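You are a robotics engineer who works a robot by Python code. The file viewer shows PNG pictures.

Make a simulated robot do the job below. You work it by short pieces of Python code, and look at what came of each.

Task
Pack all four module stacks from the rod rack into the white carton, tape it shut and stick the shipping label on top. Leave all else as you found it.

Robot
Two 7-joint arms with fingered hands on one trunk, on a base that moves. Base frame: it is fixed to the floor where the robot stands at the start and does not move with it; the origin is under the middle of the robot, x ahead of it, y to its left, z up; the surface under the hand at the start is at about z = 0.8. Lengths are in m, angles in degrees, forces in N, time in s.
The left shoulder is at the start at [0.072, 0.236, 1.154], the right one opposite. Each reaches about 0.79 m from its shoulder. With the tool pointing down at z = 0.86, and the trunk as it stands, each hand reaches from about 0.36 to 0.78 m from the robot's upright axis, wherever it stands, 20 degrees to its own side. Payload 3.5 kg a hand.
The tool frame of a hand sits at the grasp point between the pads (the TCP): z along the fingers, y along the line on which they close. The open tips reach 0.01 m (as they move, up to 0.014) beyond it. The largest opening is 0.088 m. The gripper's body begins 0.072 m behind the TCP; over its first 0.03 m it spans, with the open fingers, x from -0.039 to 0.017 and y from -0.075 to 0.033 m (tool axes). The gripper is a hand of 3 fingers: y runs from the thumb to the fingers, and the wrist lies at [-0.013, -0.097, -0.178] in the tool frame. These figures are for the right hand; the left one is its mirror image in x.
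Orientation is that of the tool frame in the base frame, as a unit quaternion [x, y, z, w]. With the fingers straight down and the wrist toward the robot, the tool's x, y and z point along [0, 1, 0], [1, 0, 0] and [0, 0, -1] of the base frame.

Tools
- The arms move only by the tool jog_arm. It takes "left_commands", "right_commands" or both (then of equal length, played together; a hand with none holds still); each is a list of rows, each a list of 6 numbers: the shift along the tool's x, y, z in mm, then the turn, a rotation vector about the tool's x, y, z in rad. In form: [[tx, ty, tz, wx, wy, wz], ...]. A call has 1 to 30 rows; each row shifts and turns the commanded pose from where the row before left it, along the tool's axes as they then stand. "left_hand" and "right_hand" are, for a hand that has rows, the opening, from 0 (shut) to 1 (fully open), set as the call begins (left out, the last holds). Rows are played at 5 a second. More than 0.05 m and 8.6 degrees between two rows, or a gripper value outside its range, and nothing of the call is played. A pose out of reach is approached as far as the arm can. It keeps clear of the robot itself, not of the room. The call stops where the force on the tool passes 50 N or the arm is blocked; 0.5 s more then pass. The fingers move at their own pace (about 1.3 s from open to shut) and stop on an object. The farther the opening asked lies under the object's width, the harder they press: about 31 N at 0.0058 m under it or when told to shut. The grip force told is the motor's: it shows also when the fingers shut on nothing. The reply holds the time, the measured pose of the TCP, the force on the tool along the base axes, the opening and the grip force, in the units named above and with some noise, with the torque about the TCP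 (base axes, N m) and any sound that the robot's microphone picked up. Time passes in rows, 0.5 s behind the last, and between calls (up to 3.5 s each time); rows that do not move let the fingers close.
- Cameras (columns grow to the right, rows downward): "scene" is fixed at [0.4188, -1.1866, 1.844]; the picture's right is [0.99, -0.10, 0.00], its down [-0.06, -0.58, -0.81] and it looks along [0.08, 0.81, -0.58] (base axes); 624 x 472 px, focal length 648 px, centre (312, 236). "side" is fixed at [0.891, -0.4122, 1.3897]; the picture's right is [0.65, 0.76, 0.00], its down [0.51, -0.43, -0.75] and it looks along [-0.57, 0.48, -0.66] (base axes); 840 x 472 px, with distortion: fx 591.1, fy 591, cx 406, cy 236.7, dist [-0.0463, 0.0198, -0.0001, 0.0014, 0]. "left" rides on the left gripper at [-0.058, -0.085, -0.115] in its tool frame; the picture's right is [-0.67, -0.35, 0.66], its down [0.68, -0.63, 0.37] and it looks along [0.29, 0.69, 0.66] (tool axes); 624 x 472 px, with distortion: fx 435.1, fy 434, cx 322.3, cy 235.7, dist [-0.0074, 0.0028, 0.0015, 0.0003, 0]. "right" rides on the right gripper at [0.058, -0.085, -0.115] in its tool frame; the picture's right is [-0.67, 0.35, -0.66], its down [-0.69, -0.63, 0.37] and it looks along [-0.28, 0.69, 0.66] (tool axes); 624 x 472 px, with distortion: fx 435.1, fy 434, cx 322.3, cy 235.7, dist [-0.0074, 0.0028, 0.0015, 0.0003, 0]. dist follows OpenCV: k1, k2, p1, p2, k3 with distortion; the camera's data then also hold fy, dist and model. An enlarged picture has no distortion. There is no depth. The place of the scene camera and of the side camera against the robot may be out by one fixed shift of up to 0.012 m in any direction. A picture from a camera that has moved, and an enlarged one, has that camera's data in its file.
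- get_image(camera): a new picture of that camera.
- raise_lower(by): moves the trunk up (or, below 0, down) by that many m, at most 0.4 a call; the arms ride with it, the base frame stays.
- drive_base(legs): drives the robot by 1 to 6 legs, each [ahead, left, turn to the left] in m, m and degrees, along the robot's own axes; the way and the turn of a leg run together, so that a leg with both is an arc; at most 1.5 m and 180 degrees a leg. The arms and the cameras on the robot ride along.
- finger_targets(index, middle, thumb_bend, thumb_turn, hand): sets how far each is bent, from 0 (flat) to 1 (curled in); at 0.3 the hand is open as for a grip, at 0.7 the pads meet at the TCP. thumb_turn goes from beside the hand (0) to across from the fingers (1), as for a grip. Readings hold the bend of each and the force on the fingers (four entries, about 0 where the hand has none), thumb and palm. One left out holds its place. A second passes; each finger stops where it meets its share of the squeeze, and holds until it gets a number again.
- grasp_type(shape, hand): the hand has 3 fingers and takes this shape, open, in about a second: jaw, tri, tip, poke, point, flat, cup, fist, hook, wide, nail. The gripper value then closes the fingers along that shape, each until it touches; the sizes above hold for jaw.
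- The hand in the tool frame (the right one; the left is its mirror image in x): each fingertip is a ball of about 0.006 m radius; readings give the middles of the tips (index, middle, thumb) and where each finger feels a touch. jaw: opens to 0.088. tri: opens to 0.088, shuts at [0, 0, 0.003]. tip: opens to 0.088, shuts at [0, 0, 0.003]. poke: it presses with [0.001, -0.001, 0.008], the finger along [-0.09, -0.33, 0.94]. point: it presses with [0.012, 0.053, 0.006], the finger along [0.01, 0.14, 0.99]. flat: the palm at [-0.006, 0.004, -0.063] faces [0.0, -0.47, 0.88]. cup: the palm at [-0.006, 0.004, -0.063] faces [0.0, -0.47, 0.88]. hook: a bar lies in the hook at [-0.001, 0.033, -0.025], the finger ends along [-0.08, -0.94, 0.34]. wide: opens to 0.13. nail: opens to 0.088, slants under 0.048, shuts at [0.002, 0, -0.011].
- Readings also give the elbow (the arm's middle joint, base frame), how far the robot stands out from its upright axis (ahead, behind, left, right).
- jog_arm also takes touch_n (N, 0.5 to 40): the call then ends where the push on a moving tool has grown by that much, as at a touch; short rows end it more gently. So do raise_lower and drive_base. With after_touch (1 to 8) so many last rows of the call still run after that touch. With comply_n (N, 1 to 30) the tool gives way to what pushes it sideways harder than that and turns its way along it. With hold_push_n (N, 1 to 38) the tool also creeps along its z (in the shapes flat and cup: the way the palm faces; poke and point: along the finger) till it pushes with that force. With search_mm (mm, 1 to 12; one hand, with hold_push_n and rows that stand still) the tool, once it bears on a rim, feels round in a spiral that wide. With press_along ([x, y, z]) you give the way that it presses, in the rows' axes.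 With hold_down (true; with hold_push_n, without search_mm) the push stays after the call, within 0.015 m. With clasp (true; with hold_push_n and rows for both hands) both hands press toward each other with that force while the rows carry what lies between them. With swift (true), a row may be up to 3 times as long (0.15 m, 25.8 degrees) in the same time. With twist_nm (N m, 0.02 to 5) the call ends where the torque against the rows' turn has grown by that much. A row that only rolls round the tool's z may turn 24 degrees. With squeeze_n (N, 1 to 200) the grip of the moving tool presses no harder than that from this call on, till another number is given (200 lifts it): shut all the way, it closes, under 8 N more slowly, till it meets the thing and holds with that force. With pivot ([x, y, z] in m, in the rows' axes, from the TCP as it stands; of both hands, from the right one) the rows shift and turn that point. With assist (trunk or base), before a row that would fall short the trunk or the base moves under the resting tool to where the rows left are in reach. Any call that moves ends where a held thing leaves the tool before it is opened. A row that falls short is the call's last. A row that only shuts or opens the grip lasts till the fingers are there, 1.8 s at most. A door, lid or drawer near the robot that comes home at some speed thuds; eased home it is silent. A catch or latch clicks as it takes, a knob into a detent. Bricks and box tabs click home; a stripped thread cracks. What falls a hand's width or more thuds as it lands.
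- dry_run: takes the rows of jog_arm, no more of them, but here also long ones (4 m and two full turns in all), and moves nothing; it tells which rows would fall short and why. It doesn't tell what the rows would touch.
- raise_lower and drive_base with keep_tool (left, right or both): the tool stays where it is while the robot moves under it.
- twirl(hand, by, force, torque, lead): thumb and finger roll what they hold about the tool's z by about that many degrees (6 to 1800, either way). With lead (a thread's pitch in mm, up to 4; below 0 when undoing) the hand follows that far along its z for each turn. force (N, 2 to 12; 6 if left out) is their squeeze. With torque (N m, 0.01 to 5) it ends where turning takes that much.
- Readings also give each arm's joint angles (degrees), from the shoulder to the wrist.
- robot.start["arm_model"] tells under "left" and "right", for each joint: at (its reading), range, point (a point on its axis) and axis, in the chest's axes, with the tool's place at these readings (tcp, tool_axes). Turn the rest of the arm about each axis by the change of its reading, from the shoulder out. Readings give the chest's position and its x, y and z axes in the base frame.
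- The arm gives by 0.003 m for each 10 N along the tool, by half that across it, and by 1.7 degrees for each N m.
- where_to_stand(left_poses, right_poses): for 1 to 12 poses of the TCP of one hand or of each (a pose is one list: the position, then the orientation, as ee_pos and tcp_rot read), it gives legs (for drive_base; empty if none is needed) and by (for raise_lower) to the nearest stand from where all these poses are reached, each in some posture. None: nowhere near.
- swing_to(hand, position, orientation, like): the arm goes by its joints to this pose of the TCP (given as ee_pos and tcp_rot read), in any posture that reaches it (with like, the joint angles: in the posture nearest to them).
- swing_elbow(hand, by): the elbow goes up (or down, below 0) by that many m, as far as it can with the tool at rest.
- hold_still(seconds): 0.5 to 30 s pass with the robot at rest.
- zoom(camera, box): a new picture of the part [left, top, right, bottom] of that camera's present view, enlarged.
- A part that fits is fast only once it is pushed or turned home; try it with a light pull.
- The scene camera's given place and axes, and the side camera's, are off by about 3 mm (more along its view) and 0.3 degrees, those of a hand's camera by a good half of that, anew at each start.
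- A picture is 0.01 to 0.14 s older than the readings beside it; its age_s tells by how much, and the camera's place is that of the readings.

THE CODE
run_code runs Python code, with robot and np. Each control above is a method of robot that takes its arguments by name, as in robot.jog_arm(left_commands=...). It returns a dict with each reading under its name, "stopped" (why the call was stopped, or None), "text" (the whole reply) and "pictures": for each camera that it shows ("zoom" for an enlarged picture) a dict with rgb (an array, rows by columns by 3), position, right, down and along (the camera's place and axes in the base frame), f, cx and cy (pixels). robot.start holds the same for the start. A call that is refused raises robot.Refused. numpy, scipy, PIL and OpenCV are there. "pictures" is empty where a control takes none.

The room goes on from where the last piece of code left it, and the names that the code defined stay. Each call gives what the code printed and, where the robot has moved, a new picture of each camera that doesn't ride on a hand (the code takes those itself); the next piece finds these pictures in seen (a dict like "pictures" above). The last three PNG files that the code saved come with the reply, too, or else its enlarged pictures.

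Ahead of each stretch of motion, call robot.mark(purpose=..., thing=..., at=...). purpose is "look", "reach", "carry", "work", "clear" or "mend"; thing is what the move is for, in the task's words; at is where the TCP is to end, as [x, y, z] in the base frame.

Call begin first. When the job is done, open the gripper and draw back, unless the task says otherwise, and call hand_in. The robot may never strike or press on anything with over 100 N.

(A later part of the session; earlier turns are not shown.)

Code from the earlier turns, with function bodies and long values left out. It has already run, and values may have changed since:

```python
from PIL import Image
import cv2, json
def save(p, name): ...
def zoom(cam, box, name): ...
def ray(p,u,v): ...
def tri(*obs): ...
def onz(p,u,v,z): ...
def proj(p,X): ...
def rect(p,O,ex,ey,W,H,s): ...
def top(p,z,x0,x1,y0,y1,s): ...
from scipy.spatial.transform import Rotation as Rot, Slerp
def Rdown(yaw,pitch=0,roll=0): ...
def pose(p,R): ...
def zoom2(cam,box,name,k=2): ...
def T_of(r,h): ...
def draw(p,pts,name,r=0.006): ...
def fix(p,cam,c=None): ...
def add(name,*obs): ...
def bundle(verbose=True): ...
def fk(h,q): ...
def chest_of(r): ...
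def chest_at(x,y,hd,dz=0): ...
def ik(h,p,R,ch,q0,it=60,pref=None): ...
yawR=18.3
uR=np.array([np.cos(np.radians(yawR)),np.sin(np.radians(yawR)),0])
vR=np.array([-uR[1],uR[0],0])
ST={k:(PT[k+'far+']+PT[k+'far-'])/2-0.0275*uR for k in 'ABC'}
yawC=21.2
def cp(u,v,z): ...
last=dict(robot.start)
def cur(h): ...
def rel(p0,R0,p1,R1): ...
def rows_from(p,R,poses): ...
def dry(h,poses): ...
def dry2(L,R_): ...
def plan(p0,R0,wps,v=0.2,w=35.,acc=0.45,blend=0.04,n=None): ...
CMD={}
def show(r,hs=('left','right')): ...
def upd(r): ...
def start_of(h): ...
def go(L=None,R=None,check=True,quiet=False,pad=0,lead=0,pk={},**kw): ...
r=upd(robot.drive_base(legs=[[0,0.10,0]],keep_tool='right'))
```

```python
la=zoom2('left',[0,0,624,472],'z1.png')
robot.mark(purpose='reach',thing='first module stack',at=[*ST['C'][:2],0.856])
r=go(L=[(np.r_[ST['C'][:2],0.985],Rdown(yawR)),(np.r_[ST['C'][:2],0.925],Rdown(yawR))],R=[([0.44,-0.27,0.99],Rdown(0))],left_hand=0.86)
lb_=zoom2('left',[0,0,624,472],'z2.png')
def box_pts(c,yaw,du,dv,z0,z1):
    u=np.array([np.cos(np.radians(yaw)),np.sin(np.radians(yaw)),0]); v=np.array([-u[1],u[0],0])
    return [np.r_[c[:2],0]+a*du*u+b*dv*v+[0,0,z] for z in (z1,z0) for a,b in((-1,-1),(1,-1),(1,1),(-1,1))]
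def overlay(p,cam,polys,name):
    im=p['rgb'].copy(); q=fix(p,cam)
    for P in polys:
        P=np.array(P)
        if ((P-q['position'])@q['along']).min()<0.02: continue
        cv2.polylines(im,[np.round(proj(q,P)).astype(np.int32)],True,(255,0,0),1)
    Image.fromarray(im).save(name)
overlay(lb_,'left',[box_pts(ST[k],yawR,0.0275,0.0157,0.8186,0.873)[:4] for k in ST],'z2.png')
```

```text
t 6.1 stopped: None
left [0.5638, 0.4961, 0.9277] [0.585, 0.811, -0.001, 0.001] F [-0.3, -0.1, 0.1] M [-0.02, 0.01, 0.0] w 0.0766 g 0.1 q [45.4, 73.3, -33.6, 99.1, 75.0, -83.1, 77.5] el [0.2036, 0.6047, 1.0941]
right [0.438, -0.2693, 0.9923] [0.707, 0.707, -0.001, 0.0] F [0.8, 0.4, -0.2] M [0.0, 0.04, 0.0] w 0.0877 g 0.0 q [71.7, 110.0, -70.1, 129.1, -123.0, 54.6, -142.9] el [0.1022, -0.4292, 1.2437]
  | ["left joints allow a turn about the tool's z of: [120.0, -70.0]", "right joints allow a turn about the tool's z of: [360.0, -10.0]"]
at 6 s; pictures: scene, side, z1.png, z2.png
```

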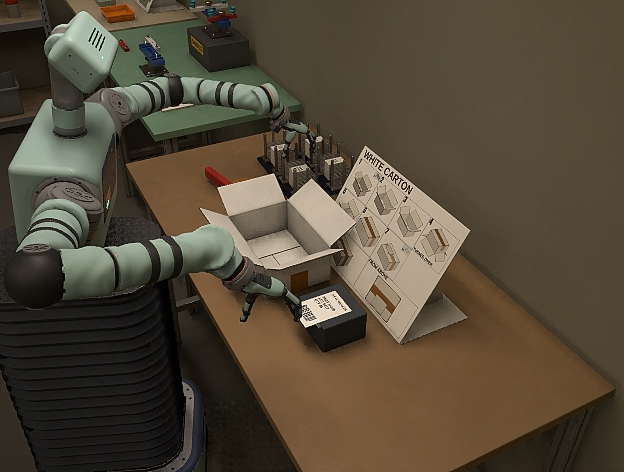

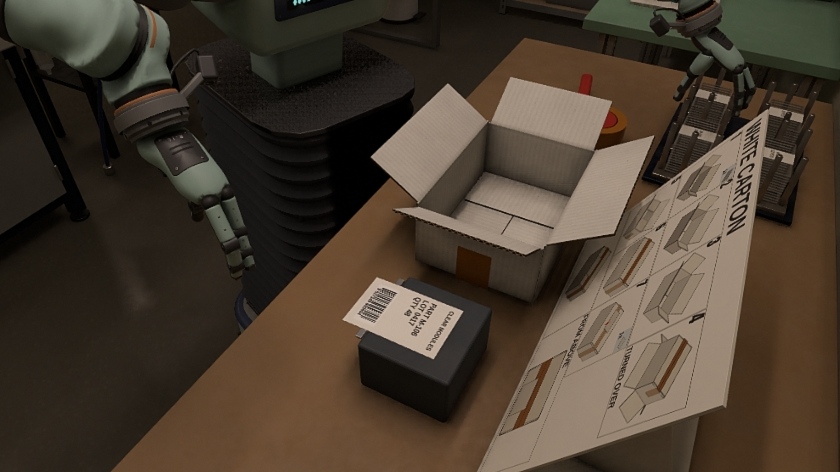

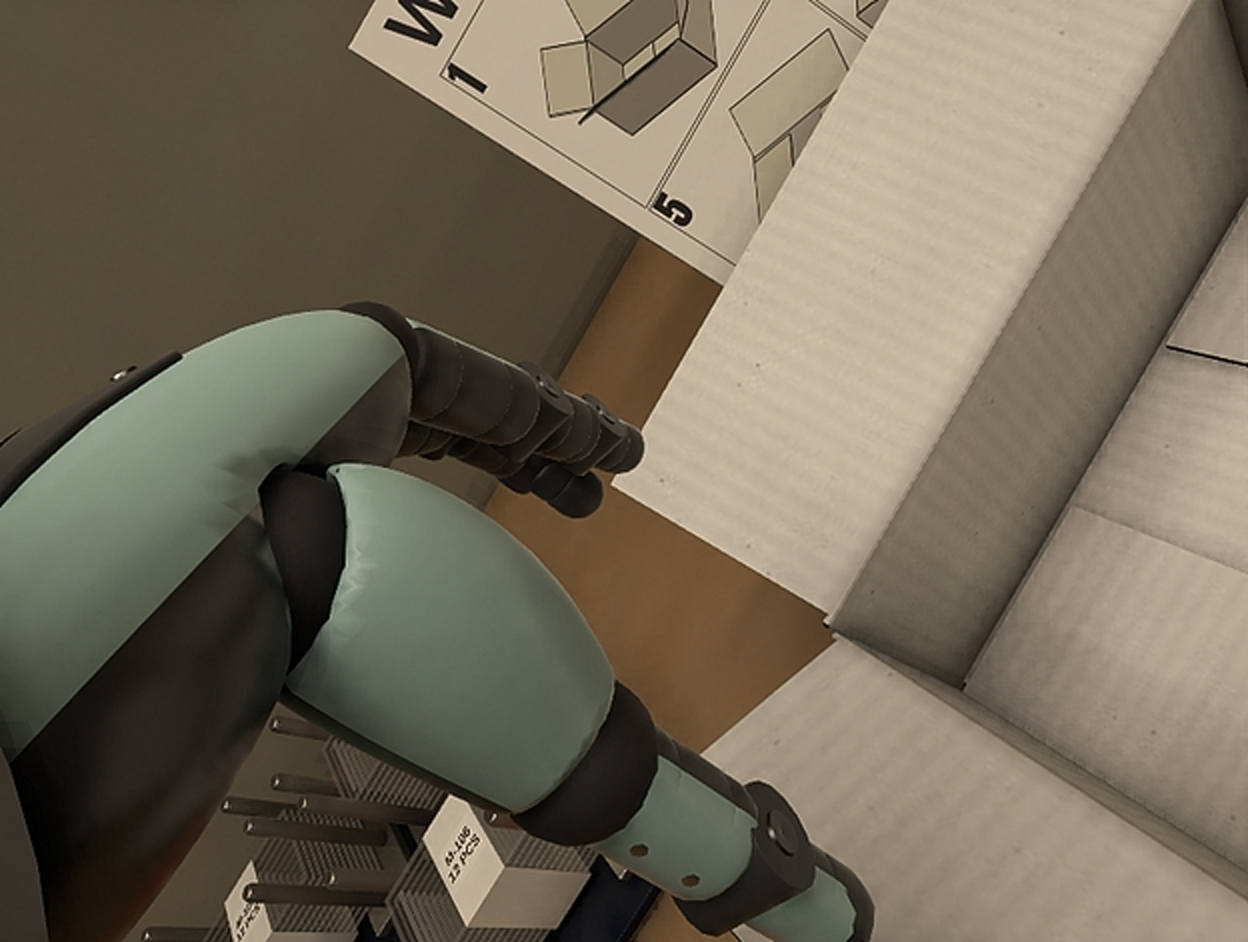

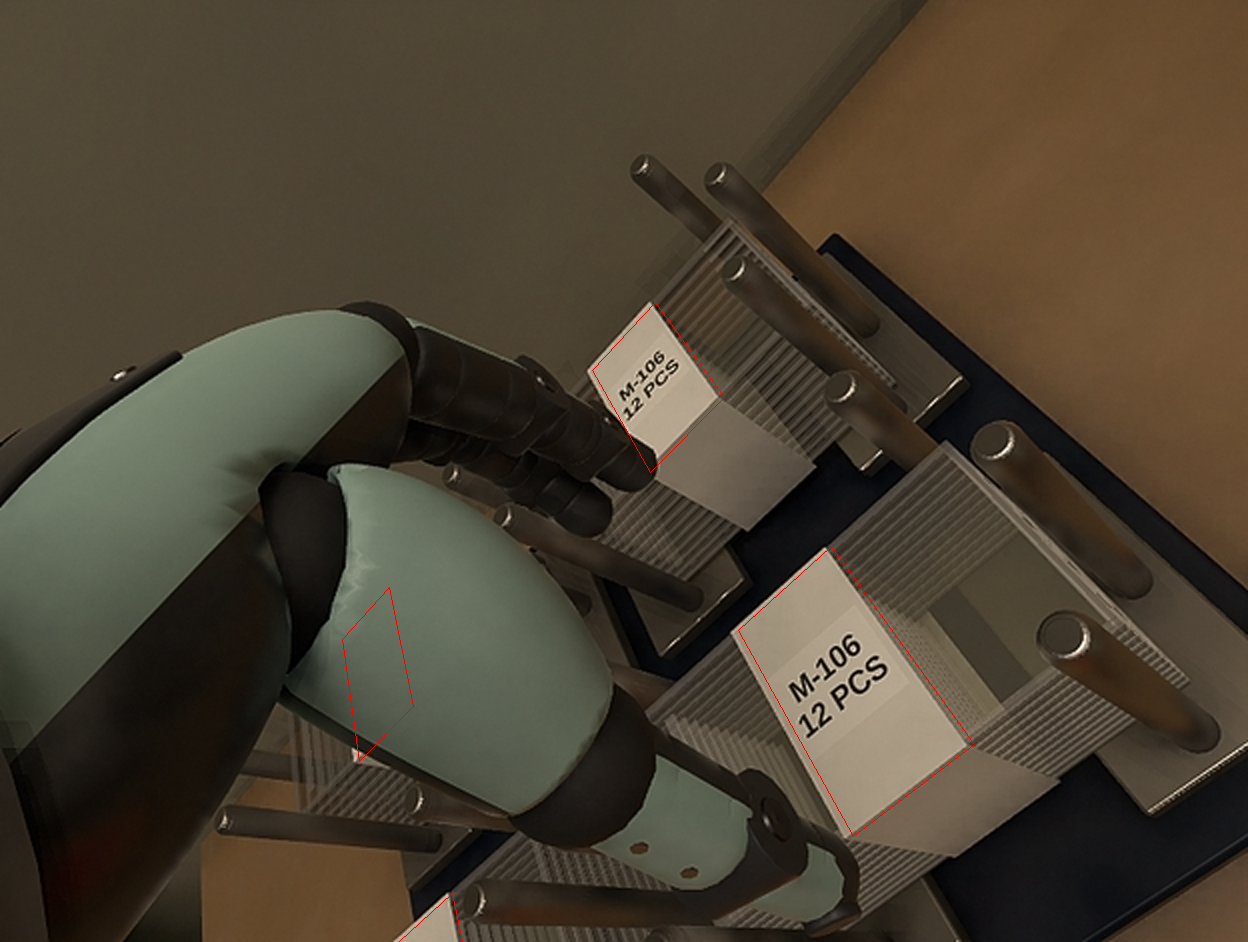

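```python
r=robot.get_image(camera='left'); print([k for k in r.keys()]); print(r['text'][:300])
r=go(L=[(np.r_[ST['C'][:2],0.855],Rdown(yawR))],pk=dict(v=0.12))
print(CMD['left'][0])
r=go(L=[],left_hand=0.0,squeeze_n=14,check=False)
print(r['left_fingertips'],r['left_finger forces'],r['left_bend'])
g1=zoom2('side',[640,60,800,190],'z1.png'); g2=zoom2('left',[0,0,624,472],'z2.png'); g3=zoom2('scene',[250,110,350,200],'z3.png')
```

```text
['stopped', 'text', 'taken', 'pictures']
taken
t 7.5 stopped: None
left [0.5665, 0.4961, 0.8559] [0.587, 0.81, -0.003, 0.0] F [-0.5, 0.0, 0.6] M [-0.01, -0.01, 0.0] w 0.0766 g 0.0 q [40.2, 67.8, -35.9, 95.1, 64.4, -74.9, 75.9] el [0.2035, 0.5926, 1.0542]
  | ["left joints allow a turn about the tool's z of: [110.0, -80.0]"]
[0.5656 0.4935 0.855 ]
t 9.3 stopped: None
left [0.5665, 0.4964, 0.856] [0.587, 0.81, -0.002, 0.0] F [1.7, 0.2, 0.2] M [0.0, 0.01, -0.02] w 0.0506 g 14.2 q [40.2, 67.8, -35.9, 95.1, 64.5, -75.0, 75.9] el [0.2035, 0.5926, 1.0542]
  | ["left joints allow a turn about the tool's z of: [110.0, -80.0]"]
[[-0.005, 0.0299, 0.0041], [0.0091, 0.0308, 0.0029], [-0.0001, -0.0317, 0.0026]] [8.1, 5.0, 0.0, 0.0, 11.9, 0.0] [0.48, 0.47, 0.47, 0.99]
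at 9 s; pictures: scene, side, z1.png, z2.png, z3.png
```

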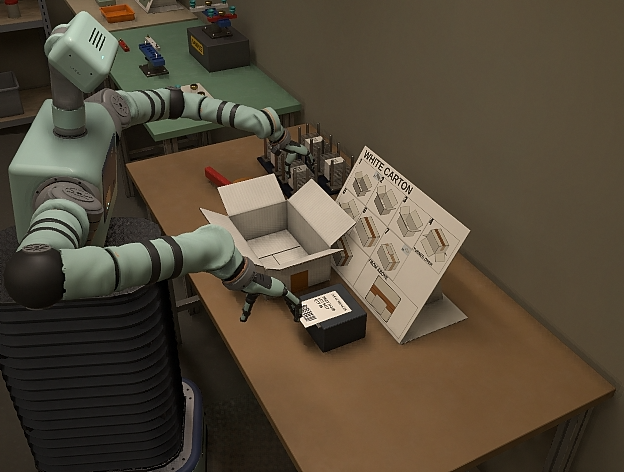

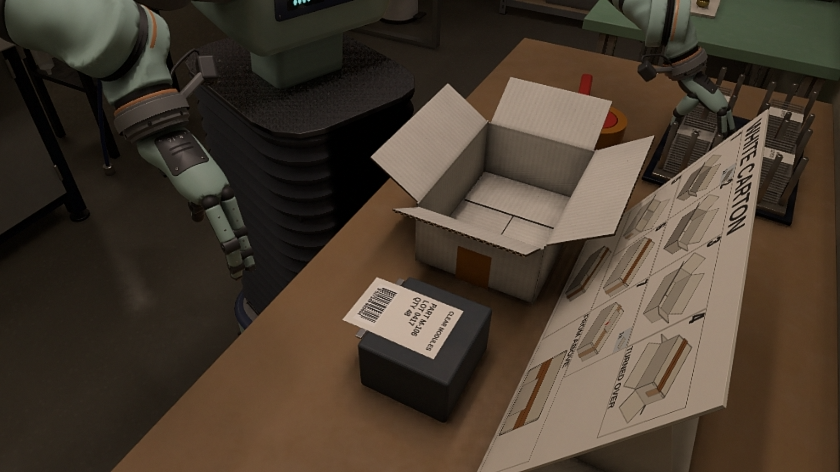

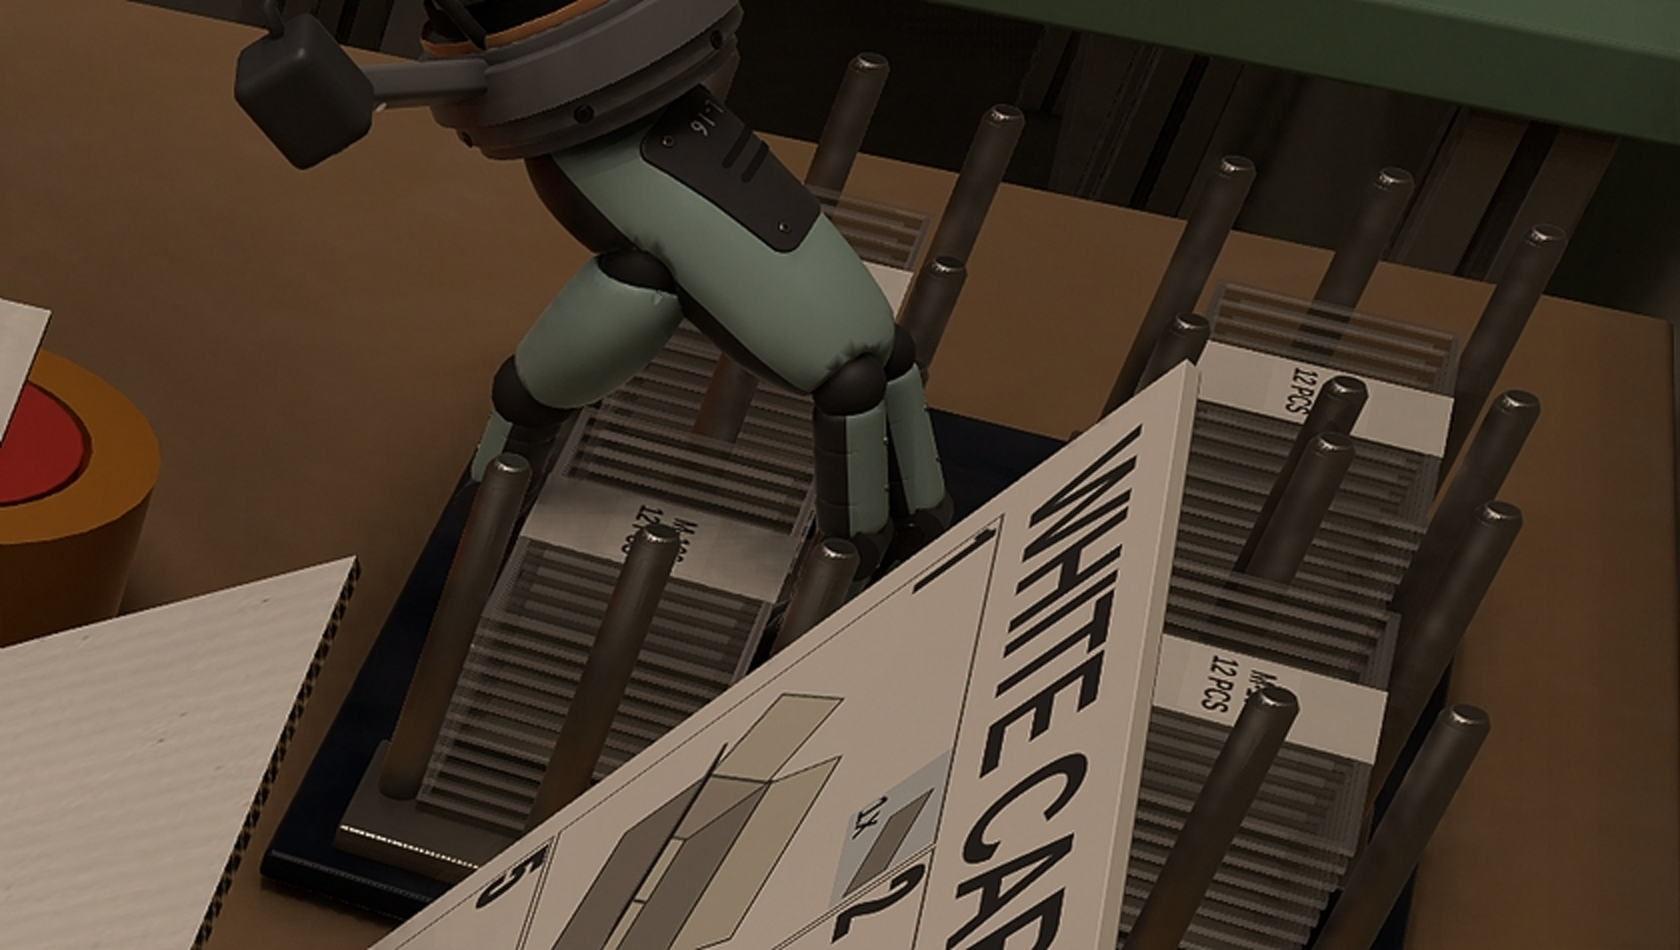

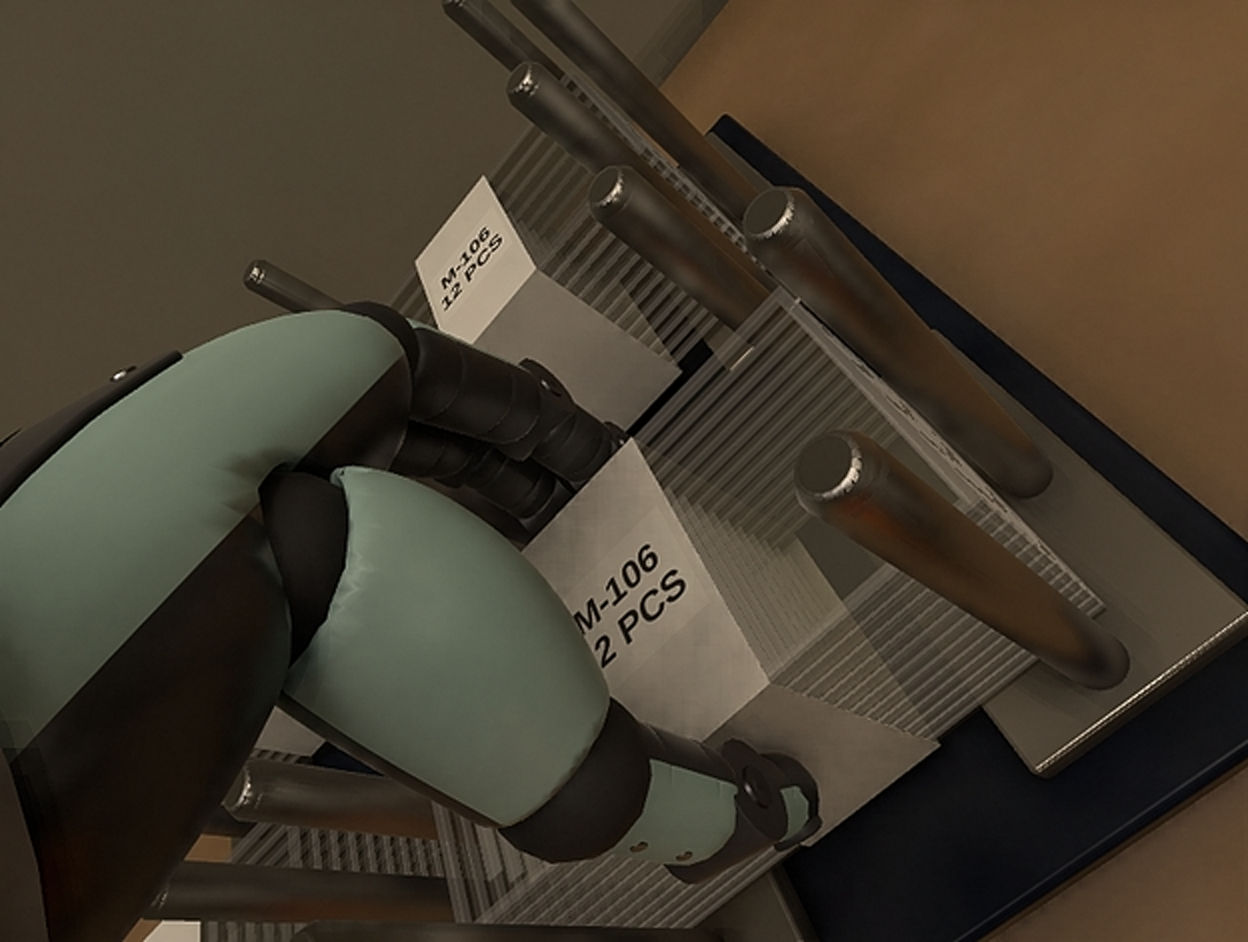

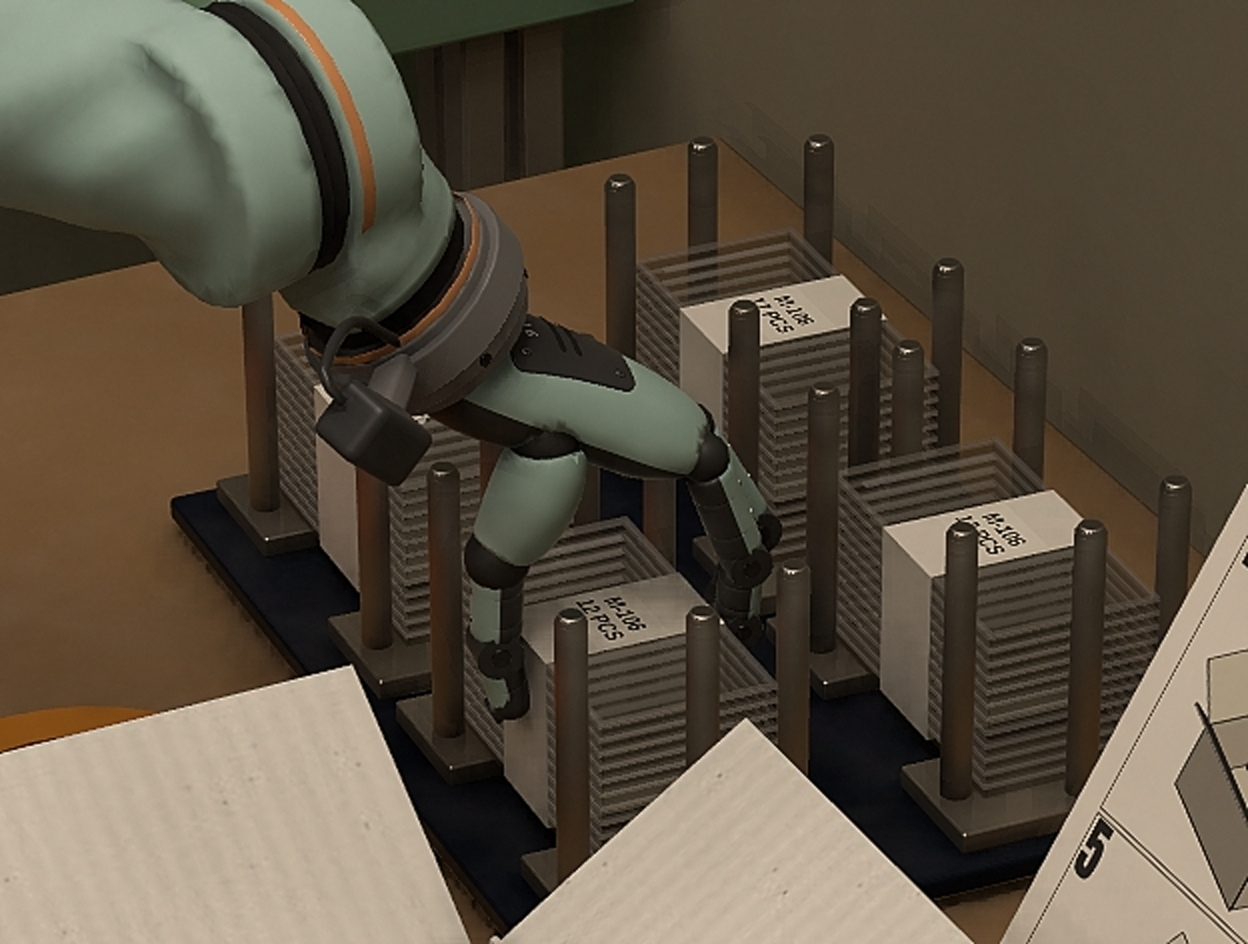

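```python
CMD['left']=(np.array([0.5665,0.4962,0.856]),Rdown(18.15))
robot.mark(purpose='carry',thing='first module stack into the white carton',at=list(cp(-0.038,-0.058,0.847)))
p0=CMD['left'][0]; R0_=CMD['left'][1]
r=go(L=[(p0+[0,0,0.10],R0_,0.12,0.005),(p0+[-0.005,-0.01,0.155],R0_,0.2,0.03),(cp(-0.025,-0.03,1.012),Rdown(yawC),0.22,0.04),(cp(-0.036,-0.056,0.955),Rdown(yawC),0.15)])
g1=zoom2('side',[380,20,670,280],'z1.png'); g2=zoom2('left',[0,0,624,472],'z2.png'); g3=zoom2('scene',[190,140,360,300],'z3.png')
```

```text
t 11.1 stopped: stopped in row 7 (left hand): the held thing left the tool; the commanded pose is now the measured one
left [0.5628, 0.4929, 0.9752] [0.587, 0.81, -0.003, 0.0] F [-0.2, -0.9, 0.3] M [0.02, -0.02, -0.02] w 0.0203 g 0.2 q [49.8, 76.0, -32.2, 100.7, 81.9, -89.1, 78.8] el [0.2094, 0.6036, 1.114]
  | ["left joints allow a turn about the tool's z of: [130.0, -70.0]", 'stopped in row 7 (left hand): the held thing left the tool; the commanded pose is now the measured one']
at 12 s; pictures: scene, side, z1.png, z2.png, z3.png
```

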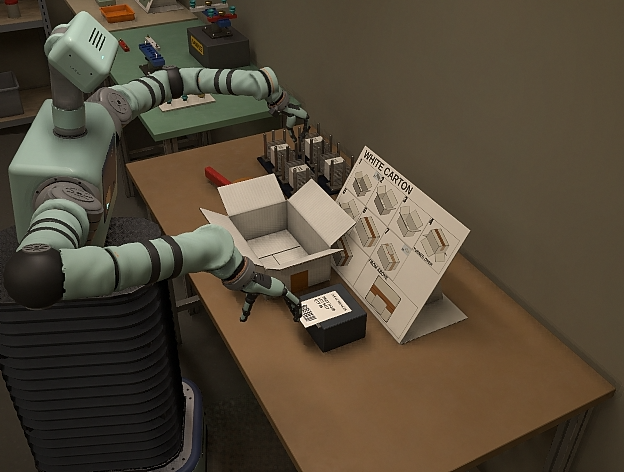

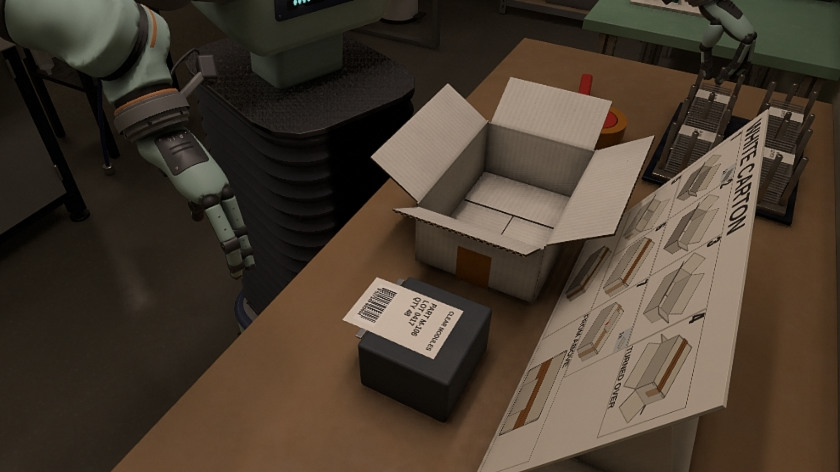

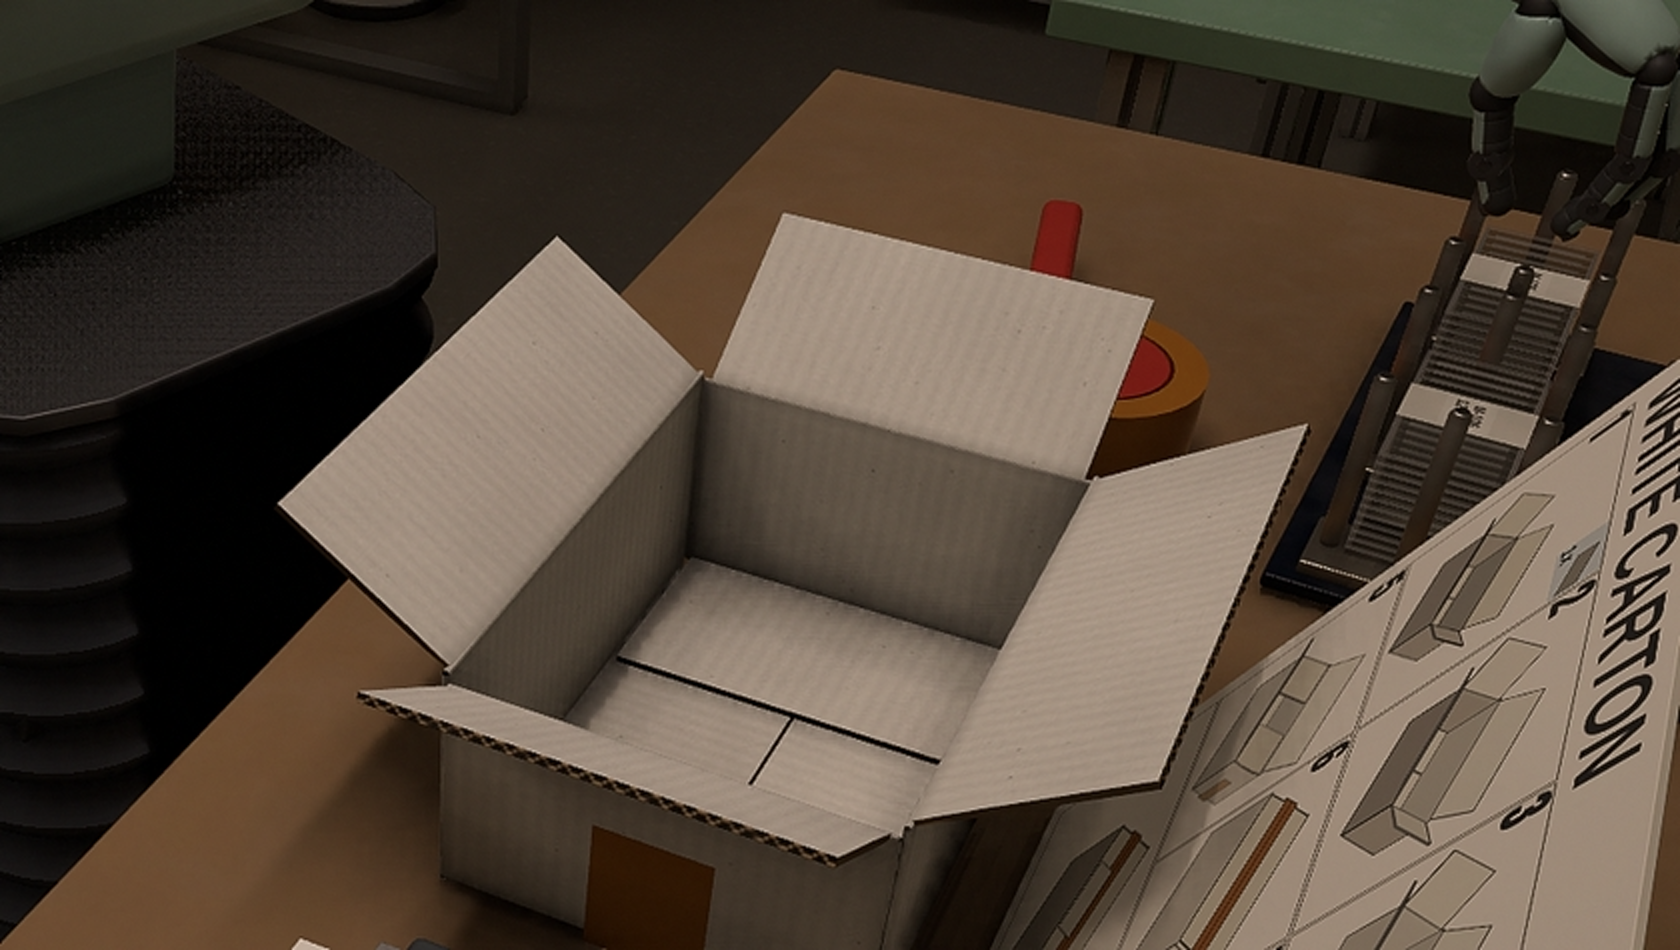

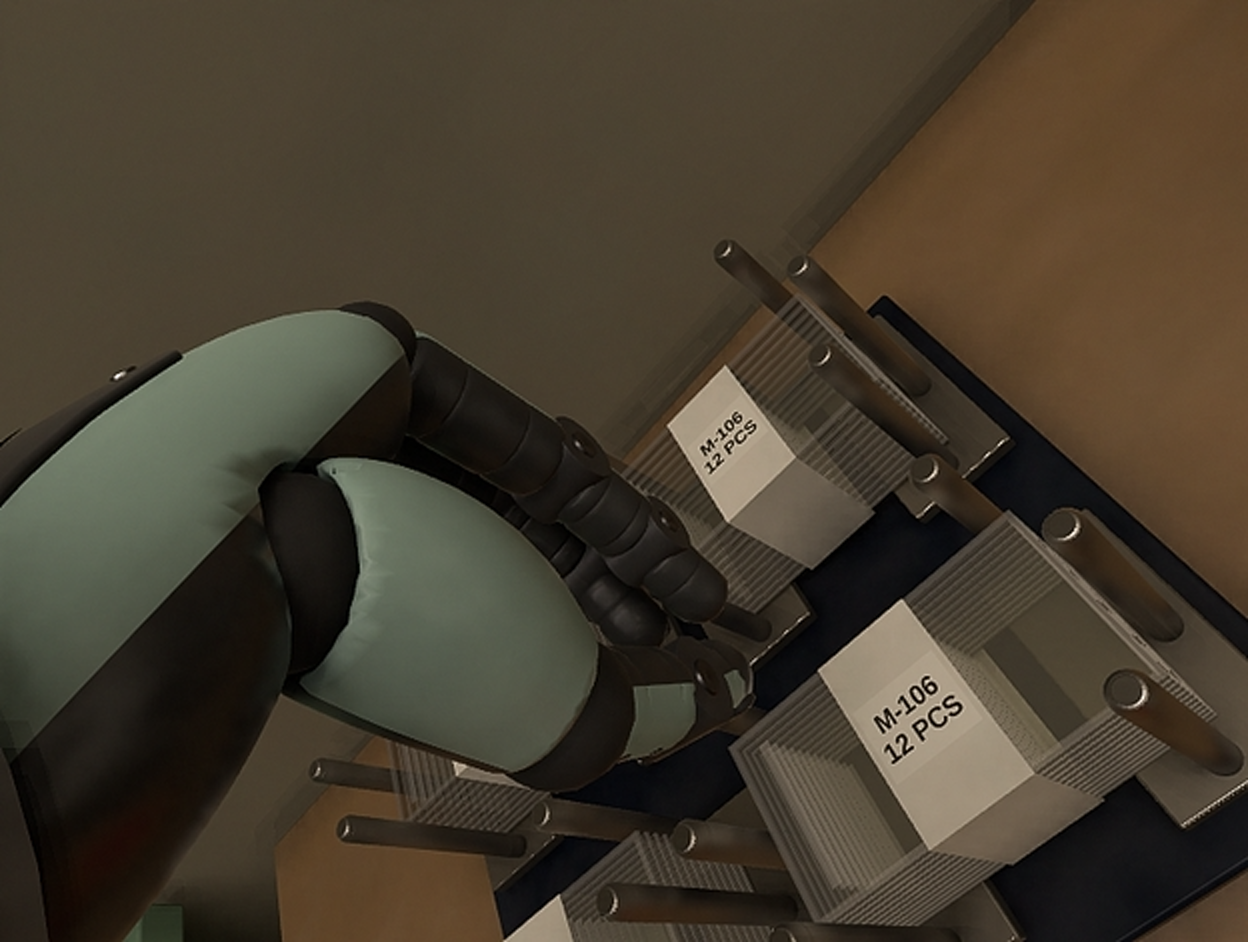

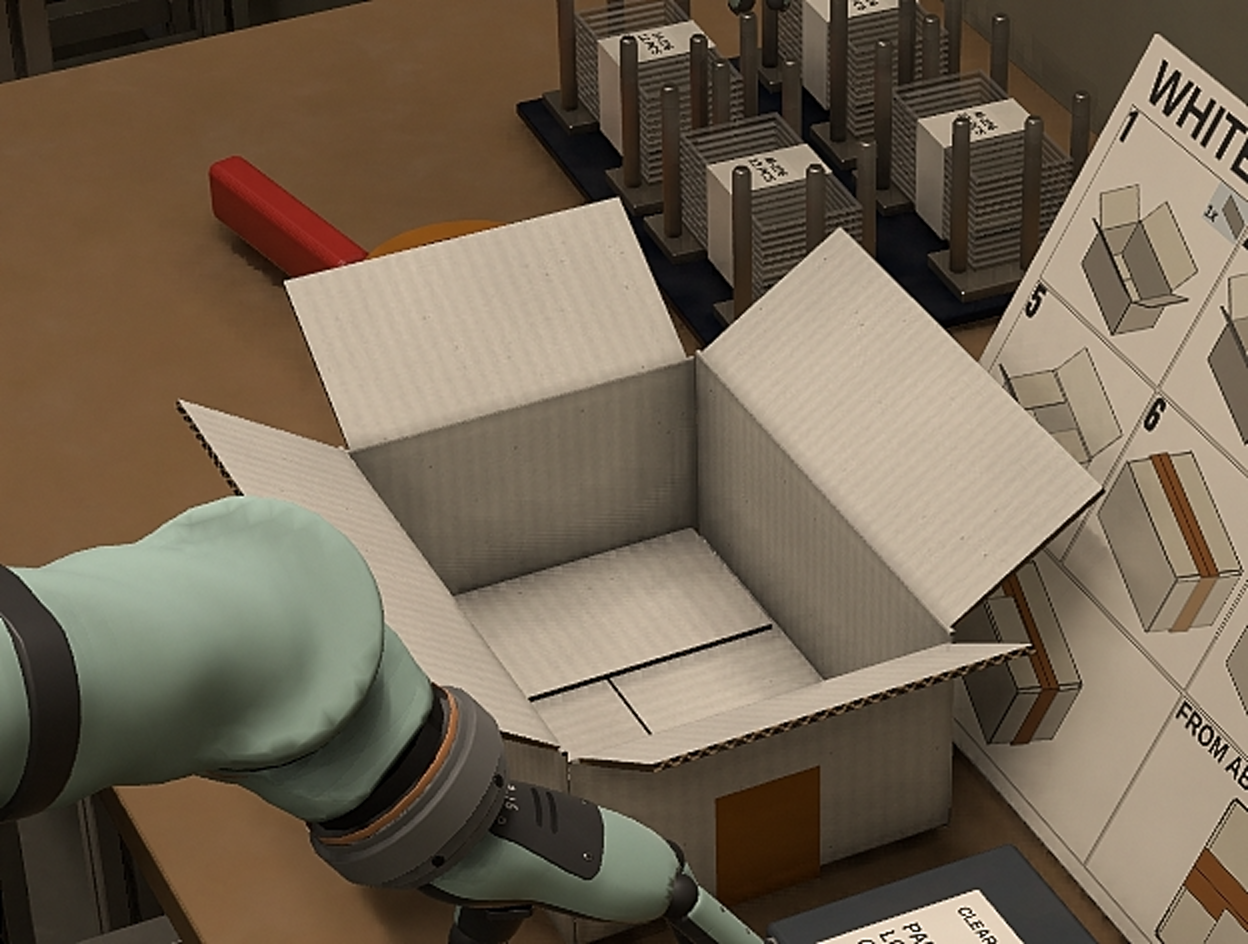

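```python
print(r['text'])
q=fix(g2,'left')
bandn=[onz(q,*a,0.873) for a in [(905,600),(819,671),(926,851),(1035,771)]]
q0_=fix(lb_,'left')
band0=[onz(q0_,*a,0.873) for a in [(827,546),(731,629),(848,839),(972,745)]]
def uv(X,c): return np.array([(X-c)@uR,(X-c)@vR,X[2]])
for b in band0+bandn: print(uv(b,ST['C']))
print('corners',[uv(onz(q,*a,0.873),ST['C']) for a in [(1007,511),(728,749),(818,927)]])
for n,a,b in [('rod end-',(994,439),(1064,524)),('rod near-',(1063,636),(1127,691)),('rod far-',(842,386),(927,469)),('rod near+',(476,902),(610,901))]:
    X,e=tri((q0_,*a),(q,*b)); print(n,uv(X,ST['C']),e, uv(onz(q,*b,0.906),ST['C']))
g4=zoom2('left',[340,210,624,472],'z2.png'); g5=zoom2('side',[650,90,760,190],'z1.png')
```

```text
time: 11.1
left_ee_pos: [0.5628, 0.4929, 0.9752]
left_tcp_rot: [0.587, 0.81, -0.003, 0.0]
left_force: [-0.2, -0.9, 0.3]
left_moment: [0.02, -0.02, -0.02]
left_gripper_width: 0.0203
left_grasp_force: 0.2
left_shape: jaw
left_bend: [0.63, 0.6, 0.61, 1.0]
left_finger forces: [0.1, 0.0, 0.0, 0.0, 0.0, 0.0]
left_fingertips: [[-0.0046, 0.0133, 0.003], [0.0089, 0.0169, 0.0032], [0.0004, -0.0149, 0.0019]]
left_joint angles: [49.8, 76.0, -32.2, 100.7, 81.9, -89.1, 78.8]
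left_elbow: [0.2094, 0.6036, 1.114]
right_ee_pos: [0.4378, -0.2689, 0.9932]
right_tcp_rot: [0.707, 0.707, -0.002, -0.001]
right_force: [0.4, 0.1, 0.7]
right_moment: [0.02, 0.0, -0.04]
right_gripper_width: 0.0877
right_grasp_force: 0.1
right_shape: jaw
right_bend: [0.3, 0.3, 0.3, 0.97]
right_finger forces: [0.0, 0.1, 0.1, 0.0, 0.1, 0.1]
right_fingertips: [[0.0054, 0.0487, 0.0012], [-0.0096, 0.0504, 0.003], [-0.0004, -0.0505, 0.0011]]
right_joint angles: [71.7, 110.1, -70.0, 129.2, -122.9, 54.6, -142.9]
right_elbow: [0.1022, -0.4292, 1.2437]
left joints allow a turn about the tool's z of: [130.0, -70.0]
trunk travel left (down, up): [-0.225, 0.229]
robot x, y, heading: [0.0001, 0.0952, -0.0]
stands out: [0.609, 0.23, 0.574, 0.598]
chest position: [0.0153, 0.1007, 1.1478]
chest axes: [[0.9898, -0.0001, -0.1424], [0.0001, 1.0, -0.0004], [0.1424, 0.0004, 0.9898]]
stopped in row 7 (left hand): the held thing left the tool; the commanded pose is now the measured one
[ 0.0284 -0.0149  0.873 ]
[0.0292 0.0172 0.873 ]
[-0.0273  0.0171  0.873 ]
[-0.0274 -0.0152  0.873 ]
[ 0.0279 -0.014   0.873 ]
[0.0284 0.0183 0.873 ]
[-0.0265  0.0194  0.873 ]
[-0.0264 -0.0139  0.873 ]
corners [array([ 0.0284, -0.0501,  0.873 ]), array([0.0282, 0.0559, 0.873 ]), array([-0.0259,  0.0552,  0.873 ])]
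rod end- [ 0.0002 -0.058   0.9049] [0.0001 0.0001] [-0.0004 -0.0579  0.906 ]
rod near- [-0.0338 -0.0441  0.9044] [0.0002 0.0002] [-0.0343 -0.044   0.906 ]
rod far- [ 0.034  -0.0446  0.9043] [0.0002 0.0002] [ 0.0329 -0.0446  0.906 ]
rod near+ [0.0008 0.093  0.9021] [0.0001 0.0001] [-0.0009  0.0898  0.906 ]
at 12 s; pictures: z2.png, z1.png
```

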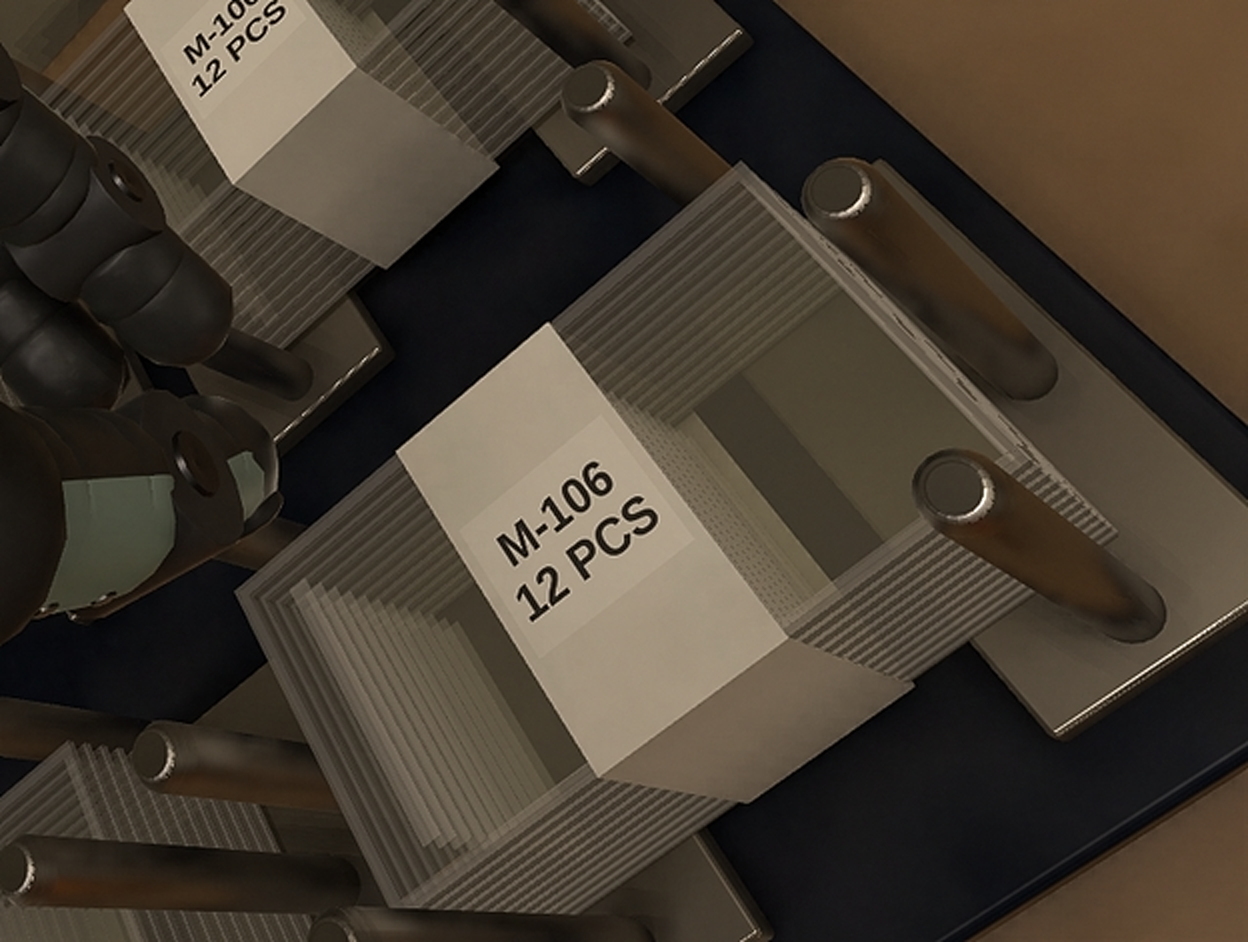

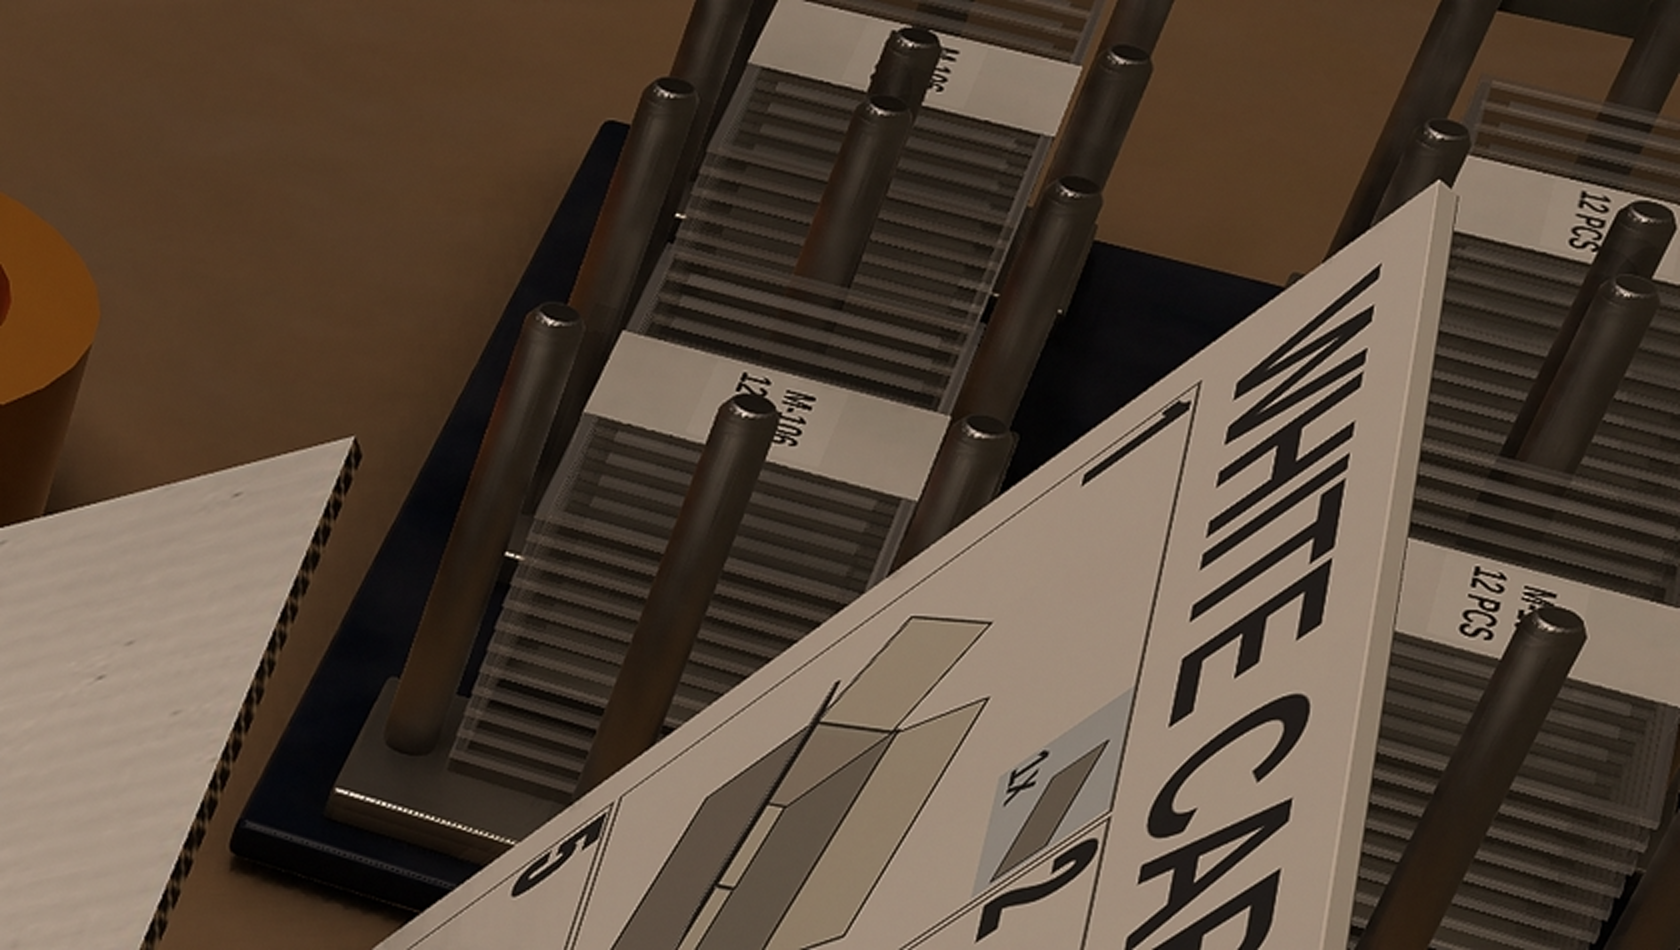

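```python
cC=ST['C']+0.0008*uR+0.002*vR
robot.mark(purpose='mend',thing='first module stack',at=[*cC[:2],0.851])
CMD.pop('left',None)
r=go(L=[(np.r_[cC[:2],0.92],Rdown(yawR),0.1),(np.r_[cC[:2],0.851],Rdown(yawR),0.08)],left_hand=0.84)
print(uv(np.array(r['left_ee_pos']),cC))
r=go(L=[],left_hand=0.0,squeeze_n=26,check=False)
print(r['left_fingertips'],r['left_finger forces'],r['left_bend'], [ (k,v) for k,v in r.items() if 'touch' in k])
robot.mark(purpose='carry',thing='first module stack into the white carton',at=list(cp(-0.038,-0.058,0.842)))
p0,R0_=CMD['left']
r=go(L=[(p0+[0,0,0.015],R0_,0.025)],pad=2)
print(r['left_fingertips'],r['left_finger forces'])
g2=zoom2('left',[0,0,624,472],'z2.png');g5=zoom2('side',[650,90,760,190],'z1.png')
```

```text
t 13.8 stopped: None
left [0.5668, 0.4956, 0.8492] [0.586, 0.811, 0.004, 0.001] F [-0.4, 0.2, 0.2] M [0.03, 0.03, -0.02] w 0.0741 g 0.0 q [39.7, 66.8, -36.1, 94.4, 62.5, -74.1, 75.9] el [0.2037, 0.5917, 1.0517]
  | ["left joints allow a turn about the tool's z of: [110.0, -80.0]"]
[ 0.001  -0.0004  0.8492]
t 15.3 stopped: None
left [0.5668, 0.4953, 0.8493] [0.587, 0.81, 0.003, 0.001] F [0.3, -0.1, 0.1] M [0.02, 0.03, 0.01] w 0.0511 g 25.9 q [39.8, 66.8, -36.1, 94.4, 62.4, -74.2, 76.0] el [0.2037, 0.5917, 1.0517]
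  | ["left joints allow a turn about the tool's z of: [110.0, -80.0]"]
[[-0.0044, 0.0314, 0.0044], [0.0088, 0.0314, 0.0032], [0.0002, -0.0321, 0.0029]] [7.8, 4.6, 0.0, 0.1, 12.7, 0.1] [0.47, 0.47, 0.47, 0.99] [('left_touch', [[-0.0055, 0.0282, 0.0038], [0.0093, 0.0287, 0.0036], [-0.0002, -0.0283, 0.0032]])]
t 16.7 stopped: None
left [0.5673, 0.4953, 0.8638] [0.587, 0.81, 0.003, 0.001] F [-0.3, 0.1, -2.1] M [0.0, 0.02, -0.01] w 0.0436 g 25.9 q [40.6, 68.1, -35.4, 95.7, 64.7, -76.0, 76.3] el [0.2056, 0.5969, 1.0595]
  | ["left joints allow a turn about the tool's z of: [110.0, -70.0]"]
[[-0.0042, 0.0299, 0.0031], [0.0103, 0.0307, 0.0027], [0.0002, -0.0312, 0.0025]] [16.2, 9.4, 0.0, 0.0, 26.0, 0.0]
at 17 s; pictures: scene, side, z2.png, z1.png
```

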